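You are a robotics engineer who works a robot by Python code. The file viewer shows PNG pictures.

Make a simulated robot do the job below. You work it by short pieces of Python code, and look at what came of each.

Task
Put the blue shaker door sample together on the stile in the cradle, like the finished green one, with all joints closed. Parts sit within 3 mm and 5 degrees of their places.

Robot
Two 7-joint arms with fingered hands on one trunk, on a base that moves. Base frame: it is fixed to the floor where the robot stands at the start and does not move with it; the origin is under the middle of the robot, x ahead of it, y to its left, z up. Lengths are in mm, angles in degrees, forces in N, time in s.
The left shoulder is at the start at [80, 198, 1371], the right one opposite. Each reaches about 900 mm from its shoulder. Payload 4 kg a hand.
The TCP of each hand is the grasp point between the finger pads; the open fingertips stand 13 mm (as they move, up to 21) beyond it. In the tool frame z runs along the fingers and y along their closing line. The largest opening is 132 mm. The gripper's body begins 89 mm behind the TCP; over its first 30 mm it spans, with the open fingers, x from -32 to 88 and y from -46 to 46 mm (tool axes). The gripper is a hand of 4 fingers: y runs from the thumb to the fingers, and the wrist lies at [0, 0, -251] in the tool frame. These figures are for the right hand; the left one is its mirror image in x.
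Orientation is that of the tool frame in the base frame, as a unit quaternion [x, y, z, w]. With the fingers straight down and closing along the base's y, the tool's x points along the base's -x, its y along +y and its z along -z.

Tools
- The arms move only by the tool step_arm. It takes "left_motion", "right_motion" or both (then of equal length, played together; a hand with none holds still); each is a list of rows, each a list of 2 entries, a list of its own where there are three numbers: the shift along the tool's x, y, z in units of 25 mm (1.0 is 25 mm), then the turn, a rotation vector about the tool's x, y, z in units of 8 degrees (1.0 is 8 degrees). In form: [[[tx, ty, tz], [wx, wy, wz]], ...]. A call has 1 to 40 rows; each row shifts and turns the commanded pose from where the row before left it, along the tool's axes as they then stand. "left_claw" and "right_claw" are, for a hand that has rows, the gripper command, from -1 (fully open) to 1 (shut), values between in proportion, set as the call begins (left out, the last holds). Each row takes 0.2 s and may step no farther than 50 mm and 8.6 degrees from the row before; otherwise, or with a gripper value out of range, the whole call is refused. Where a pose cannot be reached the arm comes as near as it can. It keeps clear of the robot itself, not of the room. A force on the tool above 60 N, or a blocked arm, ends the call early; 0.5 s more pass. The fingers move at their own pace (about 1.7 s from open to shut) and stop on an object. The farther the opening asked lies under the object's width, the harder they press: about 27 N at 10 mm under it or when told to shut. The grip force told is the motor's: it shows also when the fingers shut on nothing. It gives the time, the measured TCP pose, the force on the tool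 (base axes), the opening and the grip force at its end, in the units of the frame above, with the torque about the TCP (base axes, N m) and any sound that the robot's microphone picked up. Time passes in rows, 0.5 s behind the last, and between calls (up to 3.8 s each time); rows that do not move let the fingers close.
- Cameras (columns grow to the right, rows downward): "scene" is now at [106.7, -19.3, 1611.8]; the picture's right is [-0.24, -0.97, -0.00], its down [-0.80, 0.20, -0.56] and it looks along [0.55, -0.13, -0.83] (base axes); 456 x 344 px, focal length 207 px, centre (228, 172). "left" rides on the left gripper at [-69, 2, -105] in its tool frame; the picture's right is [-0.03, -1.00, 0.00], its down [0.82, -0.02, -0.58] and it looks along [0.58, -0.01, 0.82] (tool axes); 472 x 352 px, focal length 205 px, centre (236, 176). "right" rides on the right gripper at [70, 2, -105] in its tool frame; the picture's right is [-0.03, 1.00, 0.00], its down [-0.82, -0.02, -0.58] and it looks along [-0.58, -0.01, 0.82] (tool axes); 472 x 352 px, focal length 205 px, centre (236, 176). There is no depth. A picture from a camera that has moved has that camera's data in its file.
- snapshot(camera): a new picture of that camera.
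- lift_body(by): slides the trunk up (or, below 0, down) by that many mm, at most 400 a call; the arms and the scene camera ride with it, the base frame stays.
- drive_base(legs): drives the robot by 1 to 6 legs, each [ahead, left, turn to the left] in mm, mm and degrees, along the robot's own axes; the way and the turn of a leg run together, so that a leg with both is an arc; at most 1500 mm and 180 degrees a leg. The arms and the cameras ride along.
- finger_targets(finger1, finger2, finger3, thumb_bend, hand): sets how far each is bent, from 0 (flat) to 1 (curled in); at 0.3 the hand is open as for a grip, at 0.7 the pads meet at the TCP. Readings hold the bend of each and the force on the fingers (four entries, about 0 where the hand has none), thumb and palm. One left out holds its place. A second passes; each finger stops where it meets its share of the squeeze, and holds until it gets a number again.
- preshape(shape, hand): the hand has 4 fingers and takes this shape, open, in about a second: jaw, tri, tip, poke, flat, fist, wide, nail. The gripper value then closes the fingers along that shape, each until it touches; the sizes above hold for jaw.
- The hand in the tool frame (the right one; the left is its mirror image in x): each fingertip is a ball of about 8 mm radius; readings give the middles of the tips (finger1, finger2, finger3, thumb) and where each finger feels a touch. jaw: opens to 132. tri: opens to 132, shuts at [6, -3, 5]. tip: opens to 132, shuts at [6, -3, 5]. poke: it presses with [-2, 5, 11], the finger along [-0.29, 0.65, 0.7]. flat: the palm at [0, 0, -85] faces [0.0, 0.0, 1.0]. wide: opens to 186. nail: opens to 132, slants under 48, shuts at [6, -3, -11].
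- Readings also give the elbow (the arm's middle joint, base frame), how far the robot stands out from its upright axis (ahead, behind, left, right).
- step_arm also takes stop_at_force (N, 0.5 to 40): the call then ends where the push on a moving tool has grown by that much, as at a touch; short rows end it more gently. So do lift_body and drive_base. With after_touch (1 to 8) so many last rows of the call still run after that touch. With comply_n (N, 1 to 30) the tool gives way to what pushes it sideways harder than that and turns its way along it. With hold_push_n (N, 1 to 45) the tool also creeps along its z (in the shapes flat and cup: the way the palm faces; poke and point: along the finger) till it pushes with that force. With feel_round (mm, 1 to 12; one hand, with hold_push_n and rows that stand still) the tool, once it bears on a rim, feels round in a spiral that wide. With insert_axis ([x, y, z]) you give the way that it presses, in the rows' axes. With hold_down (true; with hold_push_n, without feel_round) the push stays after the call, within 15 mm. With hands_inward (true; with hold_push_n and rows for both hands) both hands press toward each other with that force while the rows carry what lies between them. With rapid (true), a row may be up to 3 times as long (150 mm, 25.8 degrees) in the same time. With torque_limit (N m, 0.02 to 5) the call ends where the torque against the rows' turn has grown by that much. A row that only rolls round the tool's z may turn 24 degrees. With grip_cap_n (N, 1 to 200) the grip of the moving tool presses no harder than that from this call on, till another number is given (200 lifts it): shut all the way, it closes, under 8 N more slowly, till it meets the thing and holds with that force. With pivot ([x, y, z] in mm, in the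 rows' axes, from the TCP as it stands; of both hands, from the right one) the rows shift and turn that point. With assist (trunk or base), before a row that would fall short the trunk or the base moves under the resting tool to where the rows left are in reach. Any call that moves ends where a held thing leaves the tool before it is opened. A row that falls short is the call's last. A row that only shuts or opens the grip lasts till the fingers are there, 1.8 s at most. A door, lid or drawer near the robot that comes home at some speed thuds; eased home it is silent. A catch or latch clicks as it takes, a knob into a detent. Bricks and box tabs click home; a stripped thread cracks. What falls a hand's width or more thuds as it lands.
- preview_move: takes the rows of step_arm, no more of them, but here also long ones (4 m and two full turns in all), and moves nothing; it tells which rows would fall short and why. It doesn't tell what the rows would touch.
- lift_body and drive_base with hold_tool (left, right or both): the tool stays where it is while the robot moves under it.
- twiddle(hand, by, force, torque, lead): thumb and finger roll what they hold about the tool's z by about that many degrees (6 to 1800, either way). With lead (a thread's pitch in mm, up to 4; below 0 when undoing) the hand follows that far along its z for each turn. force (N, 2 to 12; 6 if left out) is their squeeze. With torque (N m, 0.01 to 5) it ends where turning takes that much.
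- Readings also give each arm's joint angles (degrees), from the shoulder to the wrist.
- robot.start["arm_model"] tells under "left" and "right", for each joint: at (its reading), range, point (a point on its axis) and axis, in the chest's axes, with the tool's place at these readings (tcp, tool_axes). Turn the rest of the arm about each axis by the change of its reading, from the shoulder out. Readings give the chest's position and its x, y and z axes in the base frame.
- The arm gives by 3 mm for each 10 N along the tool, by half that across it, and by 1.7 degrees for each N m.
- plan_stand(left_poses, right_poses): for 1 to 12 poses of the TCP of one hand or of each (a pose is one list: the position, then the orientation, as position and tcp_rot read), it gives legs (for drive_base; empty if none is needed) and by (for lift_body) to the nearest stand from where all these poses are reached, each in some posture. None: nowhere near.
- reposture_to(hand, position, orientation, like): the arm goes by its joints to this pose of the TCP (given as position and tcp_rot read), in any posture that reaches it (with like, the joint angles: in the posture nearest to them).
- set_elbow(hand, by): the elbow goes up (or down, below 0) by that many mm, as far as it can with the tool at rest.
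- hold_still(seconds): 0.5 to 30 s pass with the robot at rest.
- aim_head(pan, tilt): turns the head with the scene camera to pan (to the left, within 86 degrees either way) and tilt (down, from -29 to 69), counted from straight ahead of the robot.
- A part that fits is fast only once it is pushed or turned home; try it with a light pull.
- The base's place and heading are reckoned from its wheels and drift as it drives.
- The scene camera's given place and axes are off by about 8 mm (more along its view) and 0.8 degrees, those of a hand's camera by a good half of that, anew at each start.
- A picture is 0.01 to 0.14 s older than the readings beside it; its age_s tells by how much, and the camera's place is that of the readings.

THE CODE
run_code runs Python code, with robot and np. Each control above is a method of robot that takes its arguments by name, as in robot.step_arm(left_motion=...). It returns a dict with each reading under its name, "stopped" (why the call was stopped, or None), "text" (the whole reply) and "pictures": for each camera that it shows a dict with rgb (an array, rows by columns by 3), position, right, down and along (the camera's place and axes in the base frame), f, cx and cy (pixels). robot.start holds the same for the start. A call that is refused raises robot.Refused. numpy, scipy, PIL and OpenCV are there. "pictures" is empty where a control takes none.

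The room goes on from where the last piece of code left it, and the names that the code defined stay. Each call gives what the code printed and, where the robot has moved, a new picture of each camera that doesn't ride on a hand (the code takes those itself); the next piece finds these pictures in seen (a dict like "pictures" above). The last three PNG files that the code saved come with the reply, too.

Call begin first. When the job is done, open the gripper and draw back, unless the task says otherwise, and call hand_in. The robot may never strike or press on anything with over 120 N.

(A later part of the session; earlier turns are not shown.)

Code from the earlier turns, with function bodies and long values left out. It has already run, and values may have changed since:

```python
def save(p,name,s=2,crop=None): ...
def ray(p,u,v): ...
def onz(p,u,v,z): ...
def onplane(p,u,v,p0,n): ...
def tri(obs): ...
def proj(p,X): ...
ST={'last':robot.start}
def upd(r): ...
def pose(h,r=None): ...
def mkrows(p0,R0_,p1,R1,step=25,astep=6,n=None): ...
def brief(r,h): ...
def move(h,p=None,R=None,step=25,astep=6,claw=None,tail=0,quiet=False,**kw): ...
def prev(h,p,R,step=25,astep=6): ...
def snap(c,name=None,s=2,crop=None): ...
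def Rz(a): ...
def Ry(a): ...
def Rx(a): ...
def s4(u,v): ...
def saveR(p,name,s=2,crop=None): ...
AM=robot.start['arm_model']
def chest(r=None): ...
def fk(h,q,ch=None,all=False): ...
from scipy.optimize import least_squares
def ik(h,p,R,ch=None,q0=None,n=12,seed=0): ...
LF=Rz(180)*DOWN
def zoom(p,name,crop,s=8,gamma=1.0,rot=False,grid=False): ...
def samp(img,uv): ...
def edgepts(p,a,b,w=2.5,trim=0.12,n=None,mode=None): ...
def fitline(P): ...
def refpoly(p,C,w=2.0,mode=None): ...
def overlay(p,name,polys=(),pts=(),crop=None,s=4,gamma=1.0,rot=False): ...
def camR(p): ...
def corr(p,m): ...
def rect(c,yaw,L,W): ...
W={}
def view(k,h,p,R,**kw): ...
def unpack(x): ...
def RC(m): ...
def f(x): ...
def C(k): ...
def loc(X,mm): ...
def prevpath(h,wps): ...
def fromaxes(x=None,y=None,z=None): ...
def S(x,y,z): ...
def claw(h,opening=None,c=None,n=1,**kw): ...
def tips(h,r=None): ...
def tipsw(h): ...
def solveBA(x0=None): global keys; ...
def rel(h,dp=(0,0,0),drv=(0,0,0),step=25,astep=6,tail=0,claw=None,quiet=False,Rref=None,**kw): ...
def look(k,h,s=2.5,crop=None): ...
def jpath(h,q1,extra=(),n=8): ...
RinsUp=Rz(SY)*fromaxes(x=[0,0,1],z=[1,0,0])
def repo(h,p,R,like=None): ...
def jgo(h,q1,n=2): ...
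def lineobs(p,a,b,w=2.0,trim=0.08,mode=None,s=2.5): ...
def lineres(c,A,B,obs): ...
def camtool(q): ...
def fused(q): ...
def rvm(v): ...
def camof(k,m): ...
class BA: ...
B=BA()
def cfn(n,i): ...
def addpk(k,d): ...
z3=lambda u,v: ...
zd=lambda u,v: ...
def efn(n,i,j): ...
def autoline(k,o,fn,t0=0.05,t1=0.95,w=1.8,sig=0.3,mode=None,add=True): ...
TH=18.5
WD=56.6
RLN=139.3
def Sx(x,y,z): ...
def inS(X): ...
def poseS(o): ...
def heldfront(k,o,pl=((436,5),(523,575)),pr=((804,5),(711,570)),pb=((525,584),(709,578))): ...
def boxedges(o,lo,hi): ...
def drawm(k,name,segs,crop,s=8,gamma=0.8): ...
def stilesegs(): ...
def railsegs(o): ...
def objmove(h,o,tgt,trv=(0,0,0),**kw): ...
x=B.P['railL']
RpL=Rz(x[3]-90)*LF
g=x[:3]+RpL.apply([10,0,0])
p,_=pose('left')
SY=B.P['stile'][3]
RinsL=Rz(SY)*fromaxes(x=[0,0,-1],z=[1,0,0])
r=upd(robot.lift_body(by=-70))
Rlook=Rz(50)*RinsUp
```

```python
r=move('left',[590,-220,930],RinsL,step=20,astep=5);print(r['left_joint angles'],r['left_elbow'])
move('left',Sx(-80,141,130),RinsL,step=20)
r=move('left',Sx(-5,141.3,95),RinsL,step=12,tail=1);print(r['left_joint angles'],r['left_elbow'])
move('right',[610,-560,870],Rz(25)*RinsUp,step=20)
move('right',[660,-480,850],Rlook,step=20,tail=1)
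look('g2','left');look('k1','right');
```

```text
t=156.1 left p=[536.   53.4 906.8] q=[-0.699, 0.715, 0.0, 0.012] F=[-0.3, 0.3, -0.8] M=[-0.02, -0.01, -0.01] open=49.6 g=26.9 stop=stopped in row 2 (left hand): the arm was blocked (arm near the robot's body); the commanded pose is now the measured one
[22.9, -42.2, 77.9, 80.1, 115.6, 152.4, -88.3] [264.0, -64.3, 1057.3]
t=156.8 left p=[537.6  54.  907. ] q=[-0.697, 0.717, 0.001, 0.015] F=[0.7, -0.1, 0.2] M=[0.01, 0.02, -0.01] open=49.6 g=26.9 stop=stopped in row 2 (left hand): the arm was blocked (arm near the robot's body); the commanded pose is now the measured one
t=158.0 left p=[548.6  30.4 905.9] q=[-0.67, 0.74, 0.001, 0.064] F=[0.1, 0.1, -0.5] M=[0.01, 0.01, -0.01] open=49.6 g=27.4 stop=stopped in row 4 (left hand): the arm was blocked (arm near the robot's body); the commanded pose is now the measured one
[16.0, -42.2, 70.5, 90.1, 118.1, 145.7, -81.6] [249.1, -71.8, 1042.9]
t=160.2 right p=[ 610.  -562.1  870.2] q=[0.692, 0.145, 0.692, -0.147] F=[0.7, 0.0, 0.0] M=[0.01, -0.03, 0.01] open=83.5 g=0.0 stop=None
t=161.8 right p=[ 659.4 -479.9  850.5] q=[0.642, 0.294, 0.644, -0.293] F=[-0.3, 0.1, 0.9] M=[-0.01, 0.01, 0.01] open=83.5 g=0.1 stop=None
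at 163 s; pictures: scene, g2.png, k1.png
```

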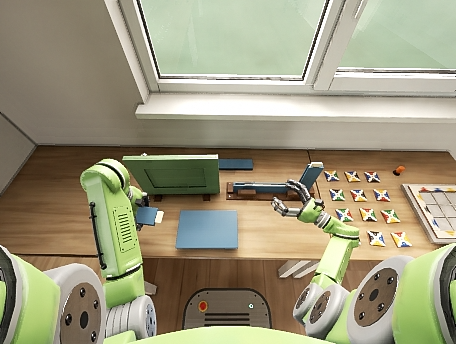

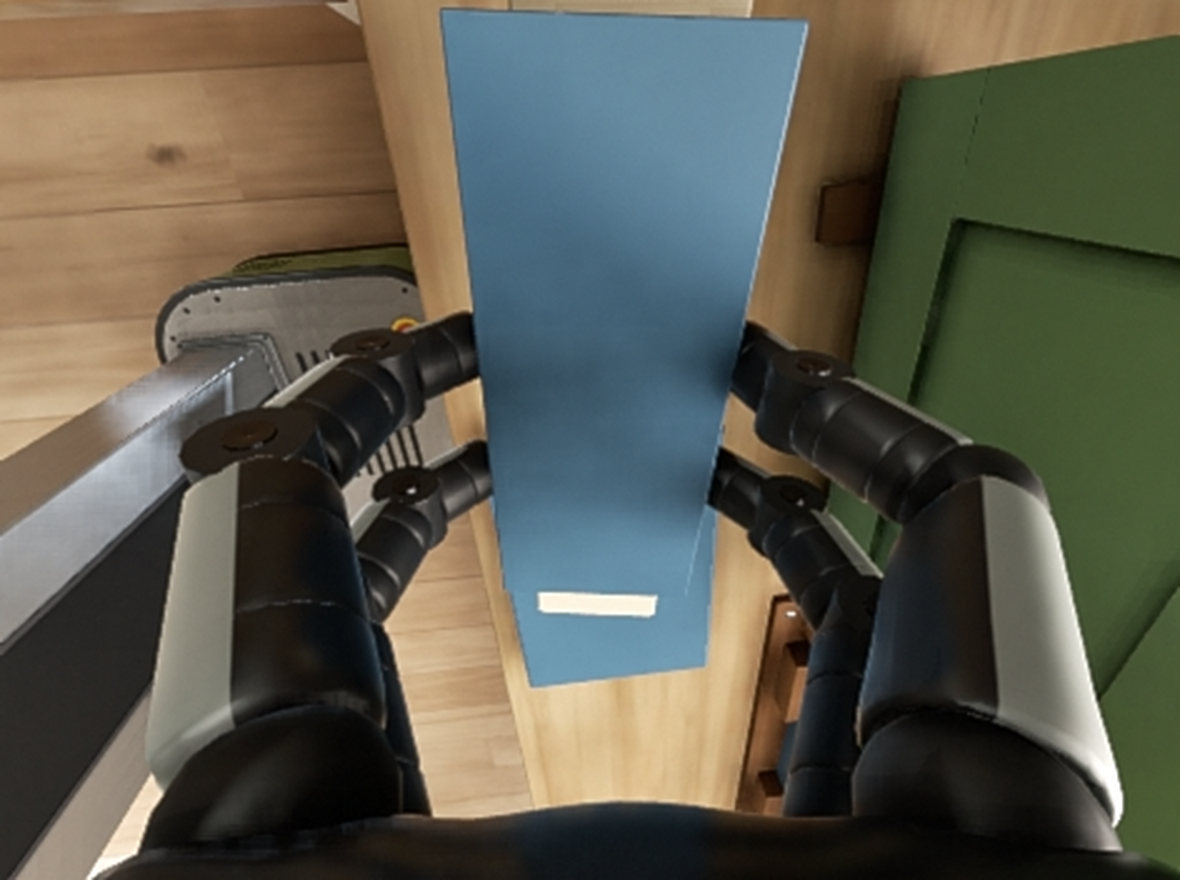

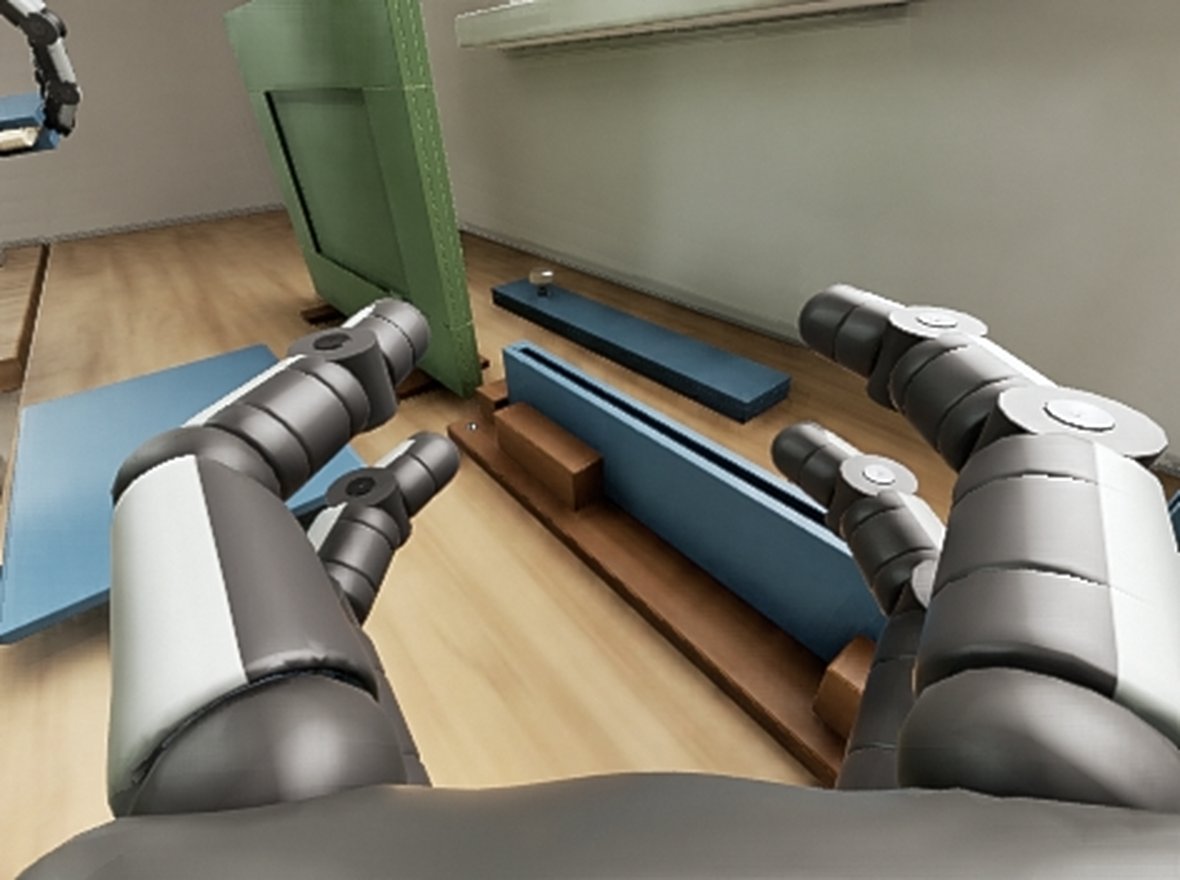

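```python
class Stop(Exception):pass
def go(h,p=None,R=None,**kw):
    r=move(h,p,R,**kw)
    if r['stopped']:raise Stop(r['stopped'])
    pp,RR=pose(h)
    if p is not None and np.linalg.norm(pp-p)>8:raise Stop('short %s'%(pp-p))
    if R is not None and (RR.inv()*R).magnitude()>0.05:raise Stop('short in angle')
    return r
def ik3(h,p,R,q0,j3,ch=None):
    rg=np.array(AM[h]['range'])
    def f(q):
        pp,RR=fk(h,q,ch);return np.r_[pp-p,(R.inv()*RR).as_rotvec()*300,(q[2]-j3)]
    s=least_squares(f,np.clip(q0,rg[:,0]+1,rg[:,1]-1),bounds=(rg[:,0],rg[:,1]));return s.x,np.linalg.norm(s.fun[:6])
p,R=pose('left');q0=ST['last']['left_joint angles']
for j3 in(70,50,30,10,0):
    q,e=ik3('left',p,R,q0,j3);print(q.round(0),round(e,1),fk('left',q,all=True)[2][2:4].round(0).tolist())
```

```text
[ 16. -41.  70.  90. 117. 147. -82.] 0.0 [[143.0, -100.0, 1172.0], [251.0, -69.0, 1041.0]]
[ 16. -30.  52. 103. 102. 164. -98.] 1.7 [[170.0, -92.0, 1152.0], [264.0, -66.0, 1010.0]]
[ 16. -25.  42. 110. 102. 164. -98.] 12.3 [[182.0, -89.0, 1145.0], [261.0, -66.0, 995.0]]
[ 16. -18.  27. 119. 102. 164. -98.] 24.4 [[200.0, -84.0, 1138.0], [259.0, -67.0, 978.0]]
[ 16. -13.  15. 126. 102. 164. -98.] 31.2 [[215.0, -79.0, 1134.0], [258.0, -67.0, 968.0]]
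at 163 s; pictures: none, as the robot has not moved
```

```python
r=upd(robot.lift_body(by=70,hold_tool='both'));brief(r,'left');brief(r,'right');print(r['left_joint angles'],r['chest position'])
r=upd(robot.set_elbow(hand='left',by=-30));brief(r,'left');print(r['left_joint angles'],r['left_elbow'])
print(prevpath('left',[([590,-220,900],RinsL,14),(Sx(-70,141,120),RinsL,4),(Sx(-5,141,95),RinsL,2),(Sx(-5,141,55),RinsL,2)]))
```

```text
t=164.5 left p=[547.6  29.9 904.5] q=[-0.67, 0.74, 0.001, 0.064] F=[-0.2, -0.7, -1.2] M=[0.02, 0.01, 0.05] open=49.6 g=27.1 stop=None
t=164.5 right p=[ 658.2 -481.3  849.4] q=[0.642, 0.295, 0.644, -0.294] F=[-0.1, 0.2, 0.0] M=[0.01, -0.01, 0.03] open=83.5 g=0.1 stop=None
[16.0, -36.6, 54.3, 92.5, 129.4, 130.4, -70.0] [171.7, -267.1, 1366.7]
t=165.6 left p=[548.3  29.9 906.1] q=[-0.67, 0.74, 0.0, 0.064] F=[-0.1, 0.6, -0.8] M=[-0.03, 0.06, 0.01] open=49.6 g=27.4 stop=None
[16.0, -26.7, 37.9, 103.9, 123.4, 139.0, -76.2] [244.8, -69.9, 1057.7]
[14, 18, 20, 22]
every row is in reach
left fingertips at the last pose, as now bent (base frame): [[744.0, -289.0, 851.0], [744.0, -289.0, 815.0], [743.0, -354.0, 815.0], [743.0, -354.0, 851.0]]
at 166 s; pictures: scene
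```

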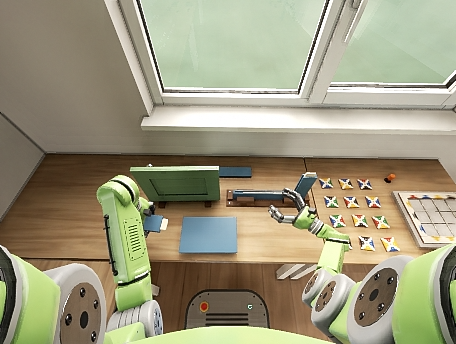

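```python
print(prevpath('left',[([615,-90,880],Rz(-20)*RinsL,14),([640,-300,900],Rz(-15)*RinsL,6),(Sx(-5,141,100),RinsL,4),(Sx(-5,141,55),RinsL,2)]))
r=go('left',[615,-90,880],Rz(-20)*RinsL,step=20,astep=4);print(r['left_joint angles'],r['left_elbow'])
r=go('left',[640,-300,900],Rz(-15)*RinsL,step=20,astep=4);print(r['left_joint angles'],r['left_elbow'])
r=go('left',Sx(-40,141.3,110),RinsL,step=12);print(r['left_joint angles'],r['left_elbow'])
r=go('left',Sx(-5,141.3,92),RinsL,step=8,tail=1);print(r['left_joint angles'],r['left_elbow'])
look('g2','left');look('k1','right');
```

```text
[14, 20, 24, 26]
left hand would fall short: row 10, 11, 12, 13, 14, 15, 17, 18, 19, 20, 21, 22, 23, 24, 25, 26 (row 10: joint 2, 5 at its end (1 is at the shoulder); short by 8.0 mm and 9.0 degrees; another posture of the arm reaches the last pose; with assist the robot looks for a place from which the rows are in reach)
left fingertips at the last pose, as now bent (base frame): [[744.0, -289.0, 851.0], [744.0, -289.0, 815.0], [743.0, -354.0, 815.0], [743.0, -354.0, 851.0]]
t=169.7 left p=[585.3 -39.9 890.7] q=[-0.242, 0.83, -0.086, 0.496] F=[0.8, -0.5, -0.8] M=[-0.03, -0.01, 0.0] open=49.6 g=26.7 stop=None
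Traceback (most recent call last):
  File "code52", line 3, in <module>
    r=go('left',[615,-90,880],Rz(-20)*RinsL,step=20,astep=4);print(r['left_joint angles'],r['left_elbow'])
  File "code50", line 7, in go
    if p is not None and np.linalg.norm(pp-p)>8:raise Stop('short %s'%(pp-p))
                                                ^^^^^^^^^^^^^^^^^^^^^^^^^^^^^
Stop: short [-29.7  50.1  10.7]
at 170 s; pictures: scene
```

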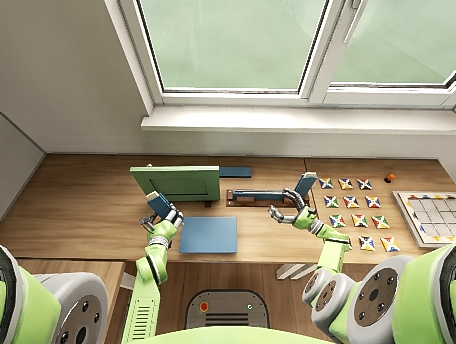

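```python
print(ST['last']['left_joint angles'],ST['last']['text'][-300:])
for P,R in (([615,-90,880],Rz(-20)*RinsL),([640,-220,890],Rz(-10)*RinsL),([650,-310,900],RinsL),(Sx(-5,141,95),RinsL)):
    print(P,[q.round(0).tolist() for q in ik('left',P,R,n=14)])
print(prevpath('left',[([620,-220,890],RinsL,10),(Sx(-70,141,120),RinsL,4),(Sx(-5,141,95),RinsL,2),(Sx(-5,141,55),RinsL,2)]))
```

```text
[2.5, -41.5, 5.7, 119.7, 164.3, 27.4, -60.9] 0]
trunk travel left (down, up): [-776.0, 64.0]
robot x, y, heading: [167.6, -263.6, -0.1]
stands out: [541.0, 275.0, 295.0, 457.0]
chest position: [170.1, -267.1, 1366.5]
chest axes: [[1.0, -0.0003, -0.0007], [0.0003, 1.0, 0.0004], [0.0007, -0.0004, 1.0]]
head pan, tilt: [0.1, 55.1]
stops so far: 3
[615, -90, 880] [[28.0, -38.0, 28.0, 70.0, 131.0, -65.0, -20.0], [28.0, -27.0, 5.0, 86.0, 128.0, -63.0, -17.0], [28.0, -37.0, 25.0, 73.0, -84.0, 64.0, 126.0]]
[640, -220, 890] [[-36.0, -25.0, 7.0, 84.0, -121.0, -39.0, -124.0], [-35.0, -25.0, 7.0, 85.0, 39.0, 39.0, 36.0]]
[650, -310, 900] [[-58.0, -12.0, 14.0, 69.0, 59.0, 69.0, 4.0], [-58.0, -14.0, 17.0, 67.0, -84.0, -69.0, -137.0], [-58.0, -25.0, 47.0, 40.0, -87.0, -72.0, -128.0]]
[ 739.1 -322.7  874.2] [[-46.0, 4.0, 12.0, 46.0, 49.0, 60.0, 20.0], [-46.0, 2.0, 16.0, 43.0, -99.0, -60.0, -126.0]]
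[10, 14, 16, 18]
every row is in reach
left fingertips at the last pose, as now bent (base frame): [[747.0, -288.0, 852.0], [747.0, -288.0, 816.0], [746.0, -353.0, 816.0], [745.0, -353.0, 852.0]]
at 170 s; pictures: scene
```

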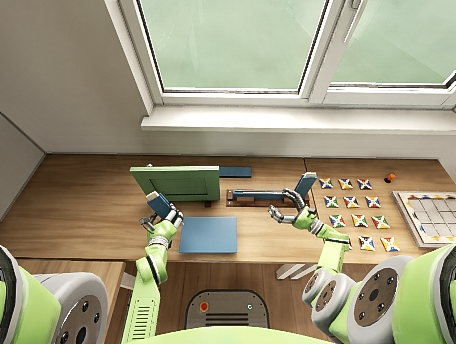

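```python
def go(h,p=None,R=None,step=20,astep=5,check=True,**kw):
    p0,R0_=pose(h)
    if p is None:p=p0
    if R is None:R=R0_
    if check:
        t=prev(h,p,R,step,astep)
        if 'every row is in reach' not in t:raise Stop('preview: '+t)
    r=move(h,p,R,step=step,astep=astep,**kw);print('   j',r[h+'_joint angles'],'elbow',r[h+'_elbow'])
    if r['stopped']:raise Stop(r['stopped'])
    pp,RR=pose(h)
    if np.linalg.norm(pp-p)>8:raise Stop('short %s'%(pp-p))
    if (RR.inv()*R).magnitude()>0.05:raise Stop('short in angle')
    return r
go('left',[630,-220,890],RinsL,step=15,astep=4)
go('left',[650,-310,900],RinsL,step=15)
go('left',Sx(-40,141.3,110),RinsL,step=12)
go('left',Sx(-5,141.3,92),RinsL,step=8,tail=1)
look('g2','left');look('k1','right');
```

```text
t=173.0 left p=[ 630.9 -218.6  888.4] q=[0.006, 0.705, -0.005, 0.709] F=[-0.5, -0.3, -0.6] M=[-0.04, -0.05, -0.02] open=49.6 g=26.9 stop=None
   j [-48.2, -15.1, -7.6, 90.7, 54.5, 59.8, 12.9] elbow [199.0, -12.4, 1034.6]
t=175.4 left p=[ 650.8 -308.9  901.7] q=[0.006, 0.708, -0.004, 0.706] F=[-0.5, 0.5, -1.0] M=[-0.01, 0.06, 0.03] open=49.6 g=27.0 stop=None
   j [-57.8, -4.0, -5.1, 82.1, 60.5, 68.6, 1.1] elbow [249.2, -66.7, 1027.8]
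t=177.0 left p=[ 704.6 -323.5  888.8] q=[0.009, 0.708, -0.008, 0.707] F=[0.2, -0.3, -0.9] M=[-0.01, 0.01, 0.02] open=49.6 g=27.2 stop=None
   j [-50.7, 4.9, -6.4, 71.2, 56.9, 61.2, 9.5] elbow [278.3, -102.7, 1029.5]
t=178.3 left p=[ 740.3 -322.3  871.6] q=[0.002, 0.707, -0.006, 0.707] F=[-0.3, 0.2, -1.5] M=[0.01, 0.01, -0.01] open=49.6 g=27.1 stop=None
   j [-46.5, 12.7, -8.7, 60.2, 50.8, 59.8, 18.5] elbow [309.0, -130.1, 1034.4]
at 179 s; pictures: scene, g2.png, k1.png
```

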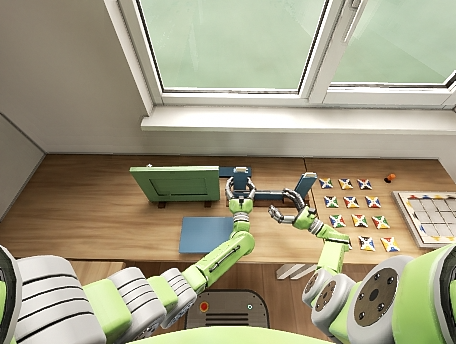

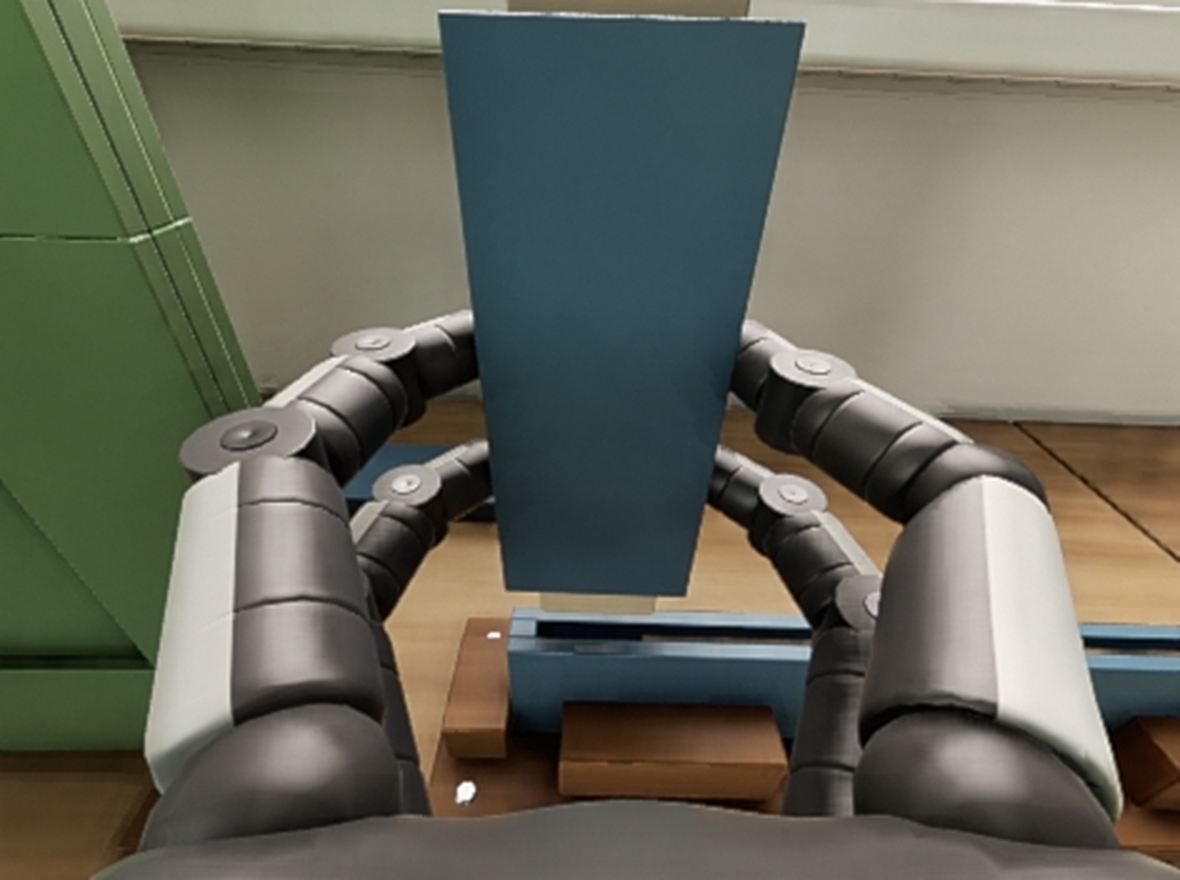

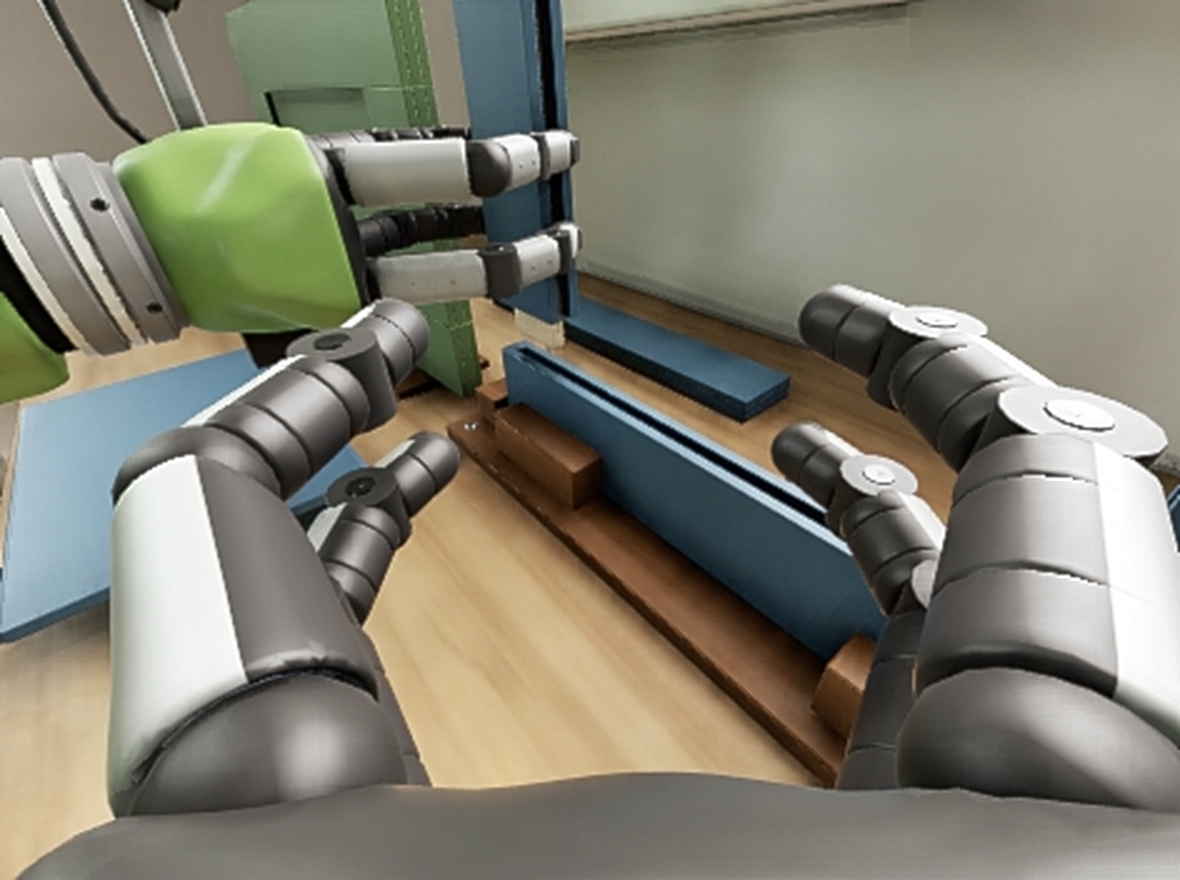

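```python
zoom(W['g2'],'a.png',(185,220,295,290),10,0.8)
zoom(W['k1'],'b.png',(175,100,255,190),10,0.7)
```

```text
at 179 s; pictures: a.png, b.png
```

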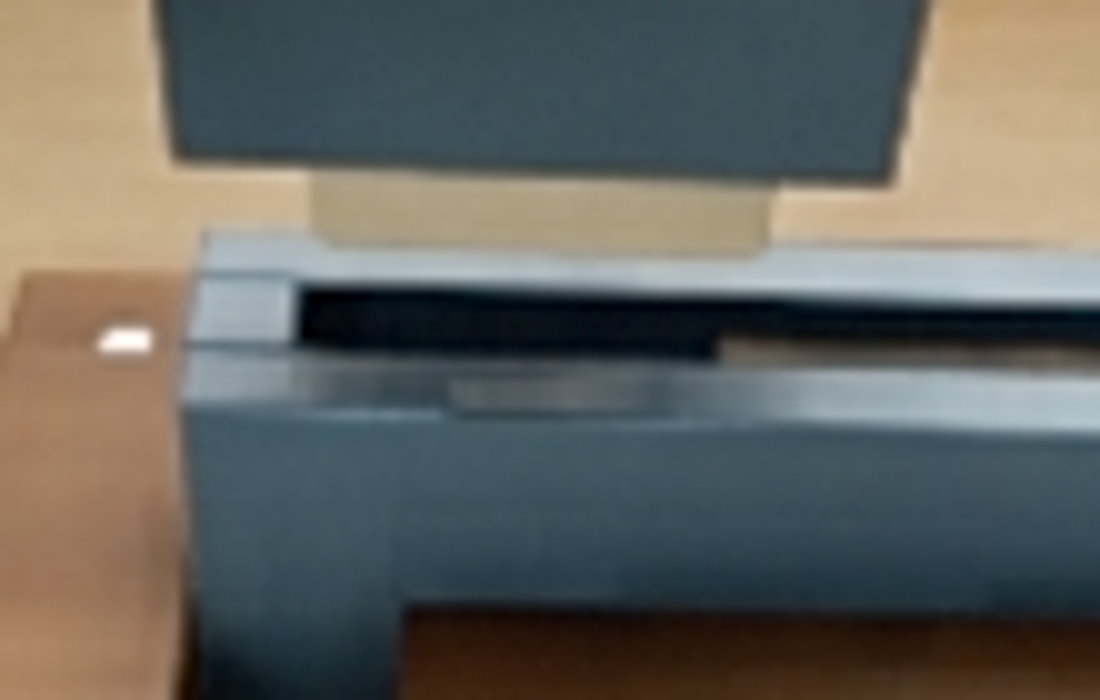

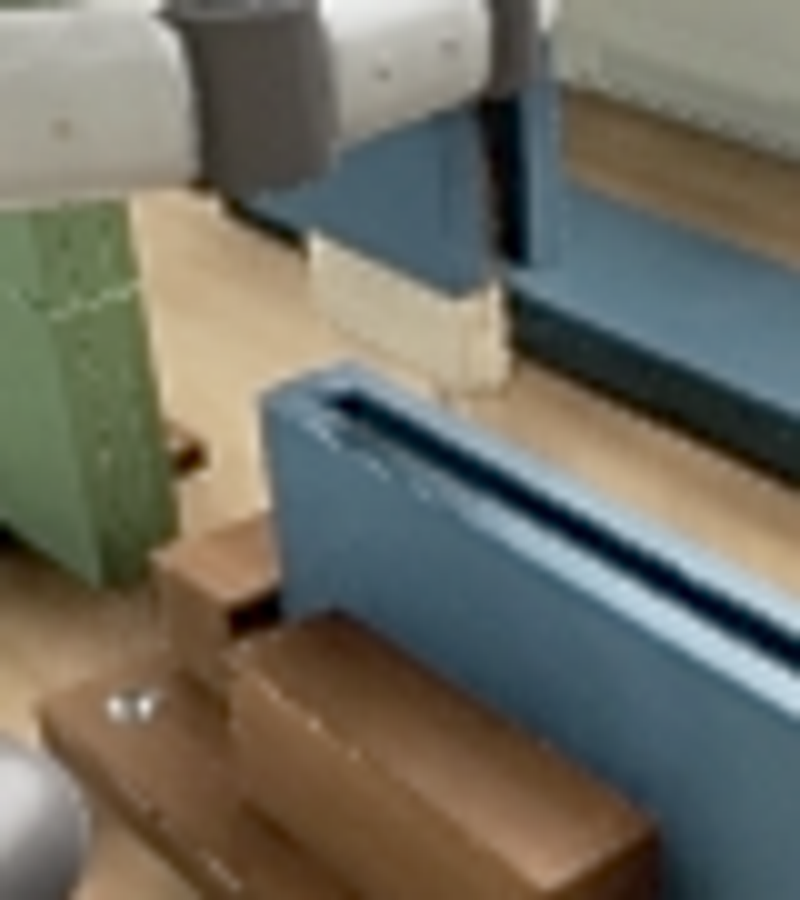

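```python
def zz(x0,y0,s=10):return lambda u,v:((x0+u/s)*2.5,(y0+v/s)*2.5)
za=zz(185,220);zb=zz(175,100)
addpk('g2',{'stile':{1:za(181,405),2:za(204,229)},'groove':{1:za(293,350),2:za(300,282)}})
B.ln('g2','stile',efn('stile',2,3),lineobs(W['g2'],(670,611),(805,616)))
B.ln('g2','stile',efn('groove',0,1),lineobs(W['g2'],(545,639),(635,641)))
addpk('k1',{'stile':{1:zb(260,397),2:zb(350,357)},'groove':{2:zb(356,388)},'base':{1:zb(36,708)},'st2':{0:(744,403),3:(791,377),1:(492,290)},'panel':{2:(262,344)}} if False else {'stile':{1:zb(260,397),2:zb(350,357)},'groove':{2:zb(356,388)},'base':{1:zb(36,708)},'st2':{0:(744,403),3:(791,377),1:(492,290)}})
autoline('k1','stile',efn('stile',3,2),0.32,0.9);autoline('k1','stile',efn('stile',0,1),0.25,0.7)
B.par('rB',np.r_[Sx(0,141.5,32),0,0,-1])
heldfront('g2','rB',((440,20),(505,585)),((804,28),(687,590)),((508,590),(684,596)))
B.ln('g2','rB',[[-TH/2,WD/2,RLN],[-TH/2,-WD/2,RLN]],lineobs(W['g2'],(442,14),(802,23)),0.4)
B.pt('k1','rB',[-TH/2,-WD/2,0],zb(455,298))
B.ln('k1','rB',[[-TH/2,WD/2,0],[-TH/2,WD/2,140]],lineobs(W['k1'],(453,5),(470,120)),0.3)
B.ln('k1','rB',[[TH/2,-WD/2,0],[TH/2,-WD/2,140]],lineobs(W['k1'],(561,5),(568,125)),0.3)
B.ln('k1','rB',[[-TH/2,-WD/2,0],[-TH/2,WD/2,0]],np.array([zb(318,229),zb(445,292)])/2.5,0.3)
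B.solve(free=['rB','v_g2','v_k1','m_left','v_e1','v_e2','v_d1','v_d2','railL','railL0'],views=['g2','k1','e1','e2','d1','d2','l1','l3','l4','l5'],show=['rB','v_g2','v_k1','m_left'])
print(poseS('rB'))
drawm('g2','a.png',stilesegs()+railsegs('rB'),(185,220,295,290),10)
drawm('k1','b.png',stilesegs()+railsegs('rB'),(175,100,255,190),10)
```

```text
cost 35.9 178 56
rB [744.49, -323.53, 811.79, -0.62, -0.24, -2.14] [0.32, 0.26, 0.39, 0.1, 0.14, 0.29]
v_g2 [-0.48, -0.72, -0.29, 0.04, -0.02, -0.01] [0.37, 0.36, 0.43, 0.06, 0.07, 0.07]
v_k1 [-0.14, -0.76, -0.41, 0.07, -0.03, -0.03] [0.33, 0.3, 0.5, 0.05, 0.06, 0.05]
m_left [-2.61, -2.11, -2.11, -0.39, 0.03, -0.25] [0.45, 0.5, 0.34, 0.08, 0.09, 0.08]
  outlier d2 stile [[654.0, 40.0], [592.0, 550.0]] [-1.2  0.1]
([0.35, 140.24, 32.62], [-0.62, -0.25, -1.11])
at 179 s; pictures: a.png, b.png
```

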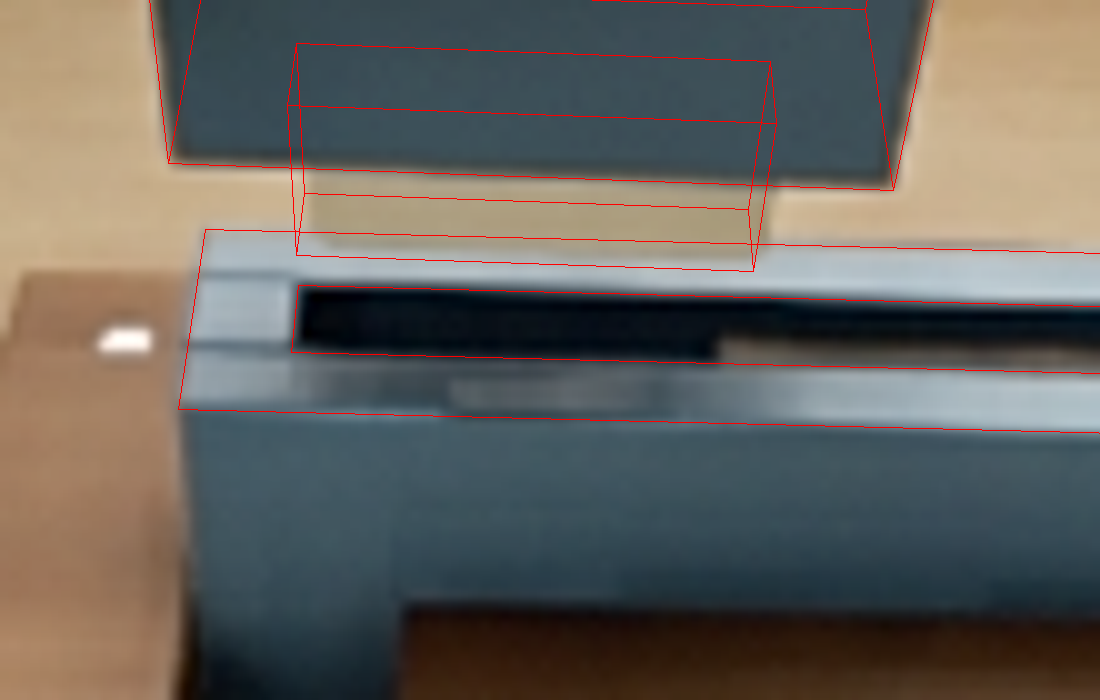

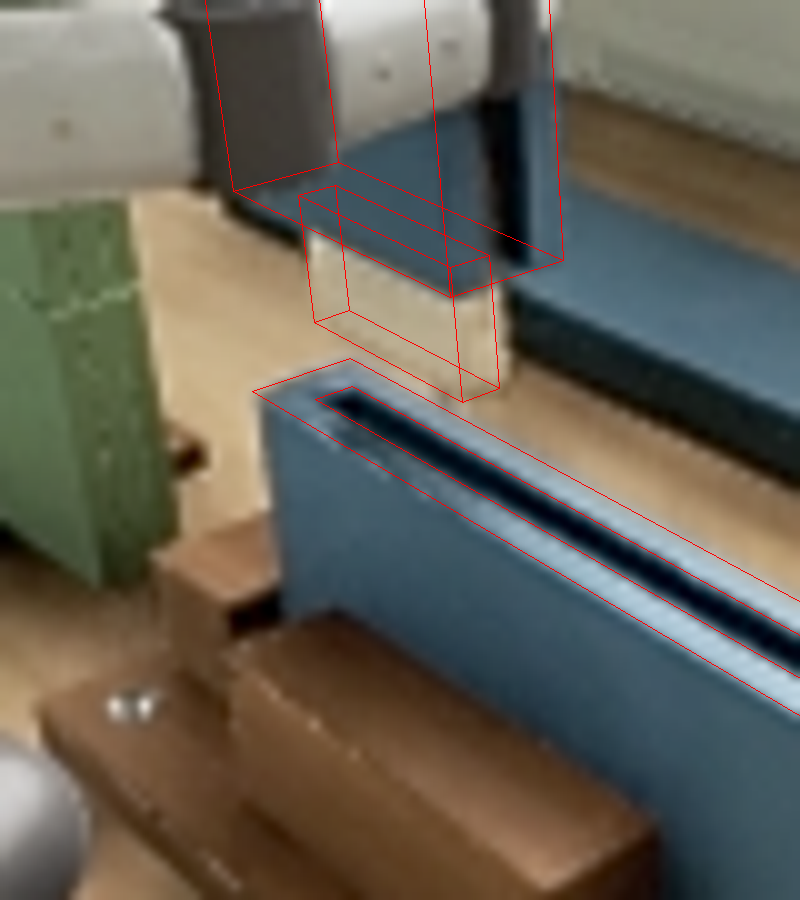

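```python
B.obs=[o for o in B.obs if o[1]!='rB']
objmove('left','rB',[0,141.5,23],step=3,tail=2)
look('g3','left');look('k2','right')
zoom(W['g3'],'a.png',(185,220,295,290),10,0.8)
zoom(W['k2'],'b.png',(175,100,255,190),10,0.7)
```

```text
shift [-0.1  0.5 -9.6] turn [0.6 0.2 1.1]
t=180.6 left p=[ 738.7 -323.5  860.8] q=[0.001, 0.708, 0.003, 0.706] F=[-1.1, 0.0, -0.9] M=[-0.01, 0.02, 0.02] open=49.6 g=26.9 stop=None
at 182 s; pictures: scene, k2.png, a.png, b.png
```

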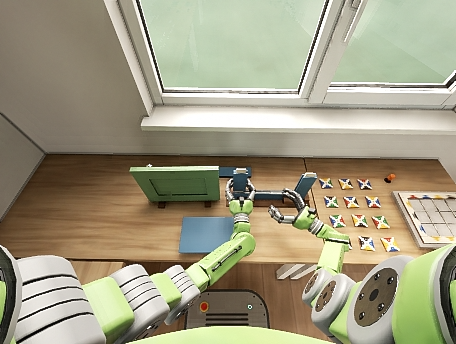

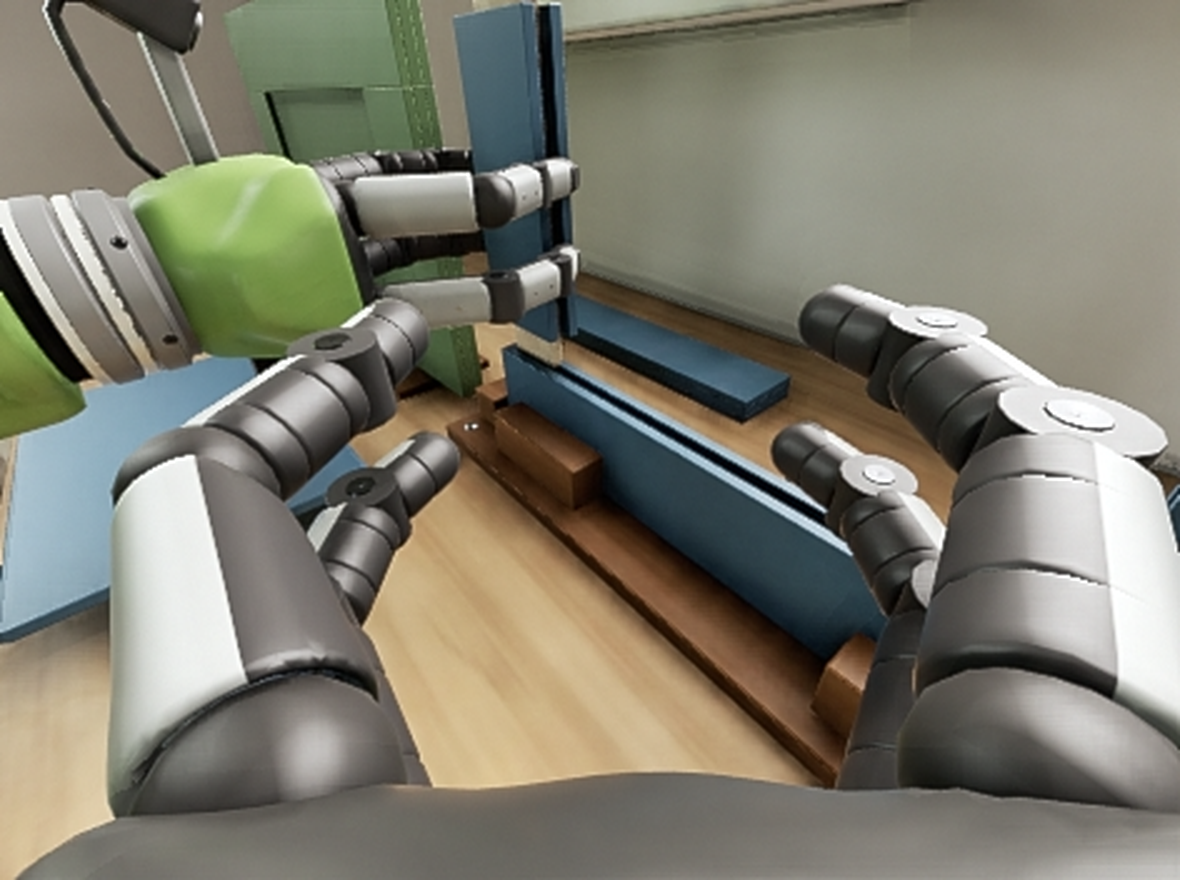

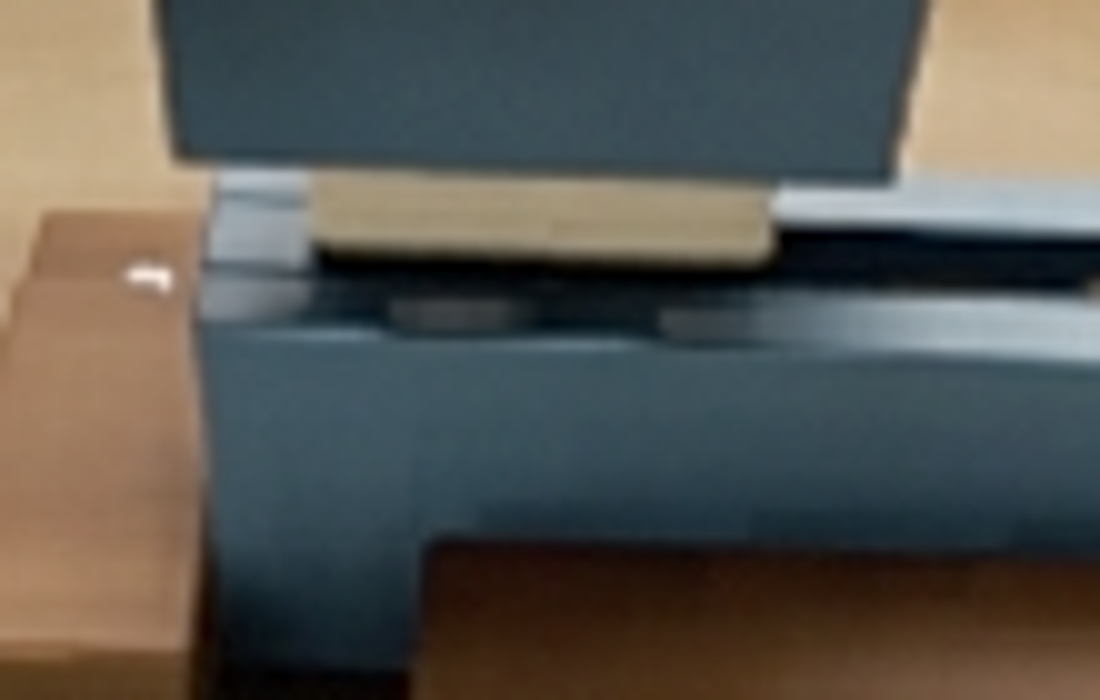

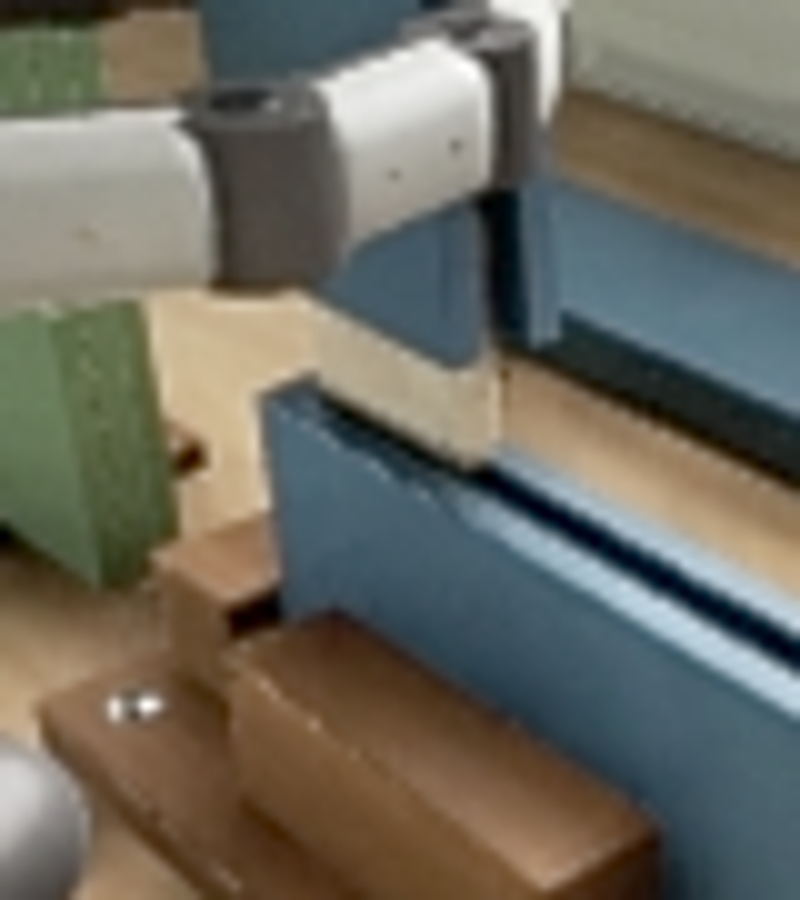

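```python
rel('left',[0.2,-0.3,0])
r=rel('left',[0,0,-12],step=1,stop_at_force=7,tail=2)
print(r.get('left_mean force'))
if not r['stopped']:
    r=rel('left',[0,0,-17],step=1,stop_at_force=15,tail=2)
look('g4','left');look('k3','right')
zoom(W['g4'],'a.png',(185,205,295,275),10,0.8)
zoom(W['k3'],'b.png',(175,100,255,190),10,0.7)
print(ST['last']['left_mean force'],ST['last']['left_moment'])
```

```text
t=181.9 left p=[ 738.9 -323.5  861. ] q=[0.001, 0.708, 0.003, 0.706] F=[0.0, -0.5, -0.7] M=[0.0, -0.02, 0.03] open=49.6 g=27.0 stop=None
t=184.9 left p=[ 739.  -321.4  849.3] q=[0.001, 0.708, 0.003, 0.706] F=[0.4, -0.5, -0.7] M=[-0.04, 0.02, 0.01] open=49.6 g=26.7 stop=None
[0.32, -0.98, -1.17]
t=189.0 left p=[ 741.1 -323.1  839.6] q=[0.002, 0.707, 0.003, 0.707] F=[-2.3, 2.9, 5.5] M=[0.09, 0.13, 0.0] open=49.9 g=26.9 stop=stopped in row 18 (left hand): the force on the tool changed by as much as was asked; the commanded pose now lies on the row's line, as far along as the tool got
[-2.71, 3.22, 5.86] [0.08, 0.15, -0.05]
at 190 s; pictures: scene, k3.png, a.png, b.png
```

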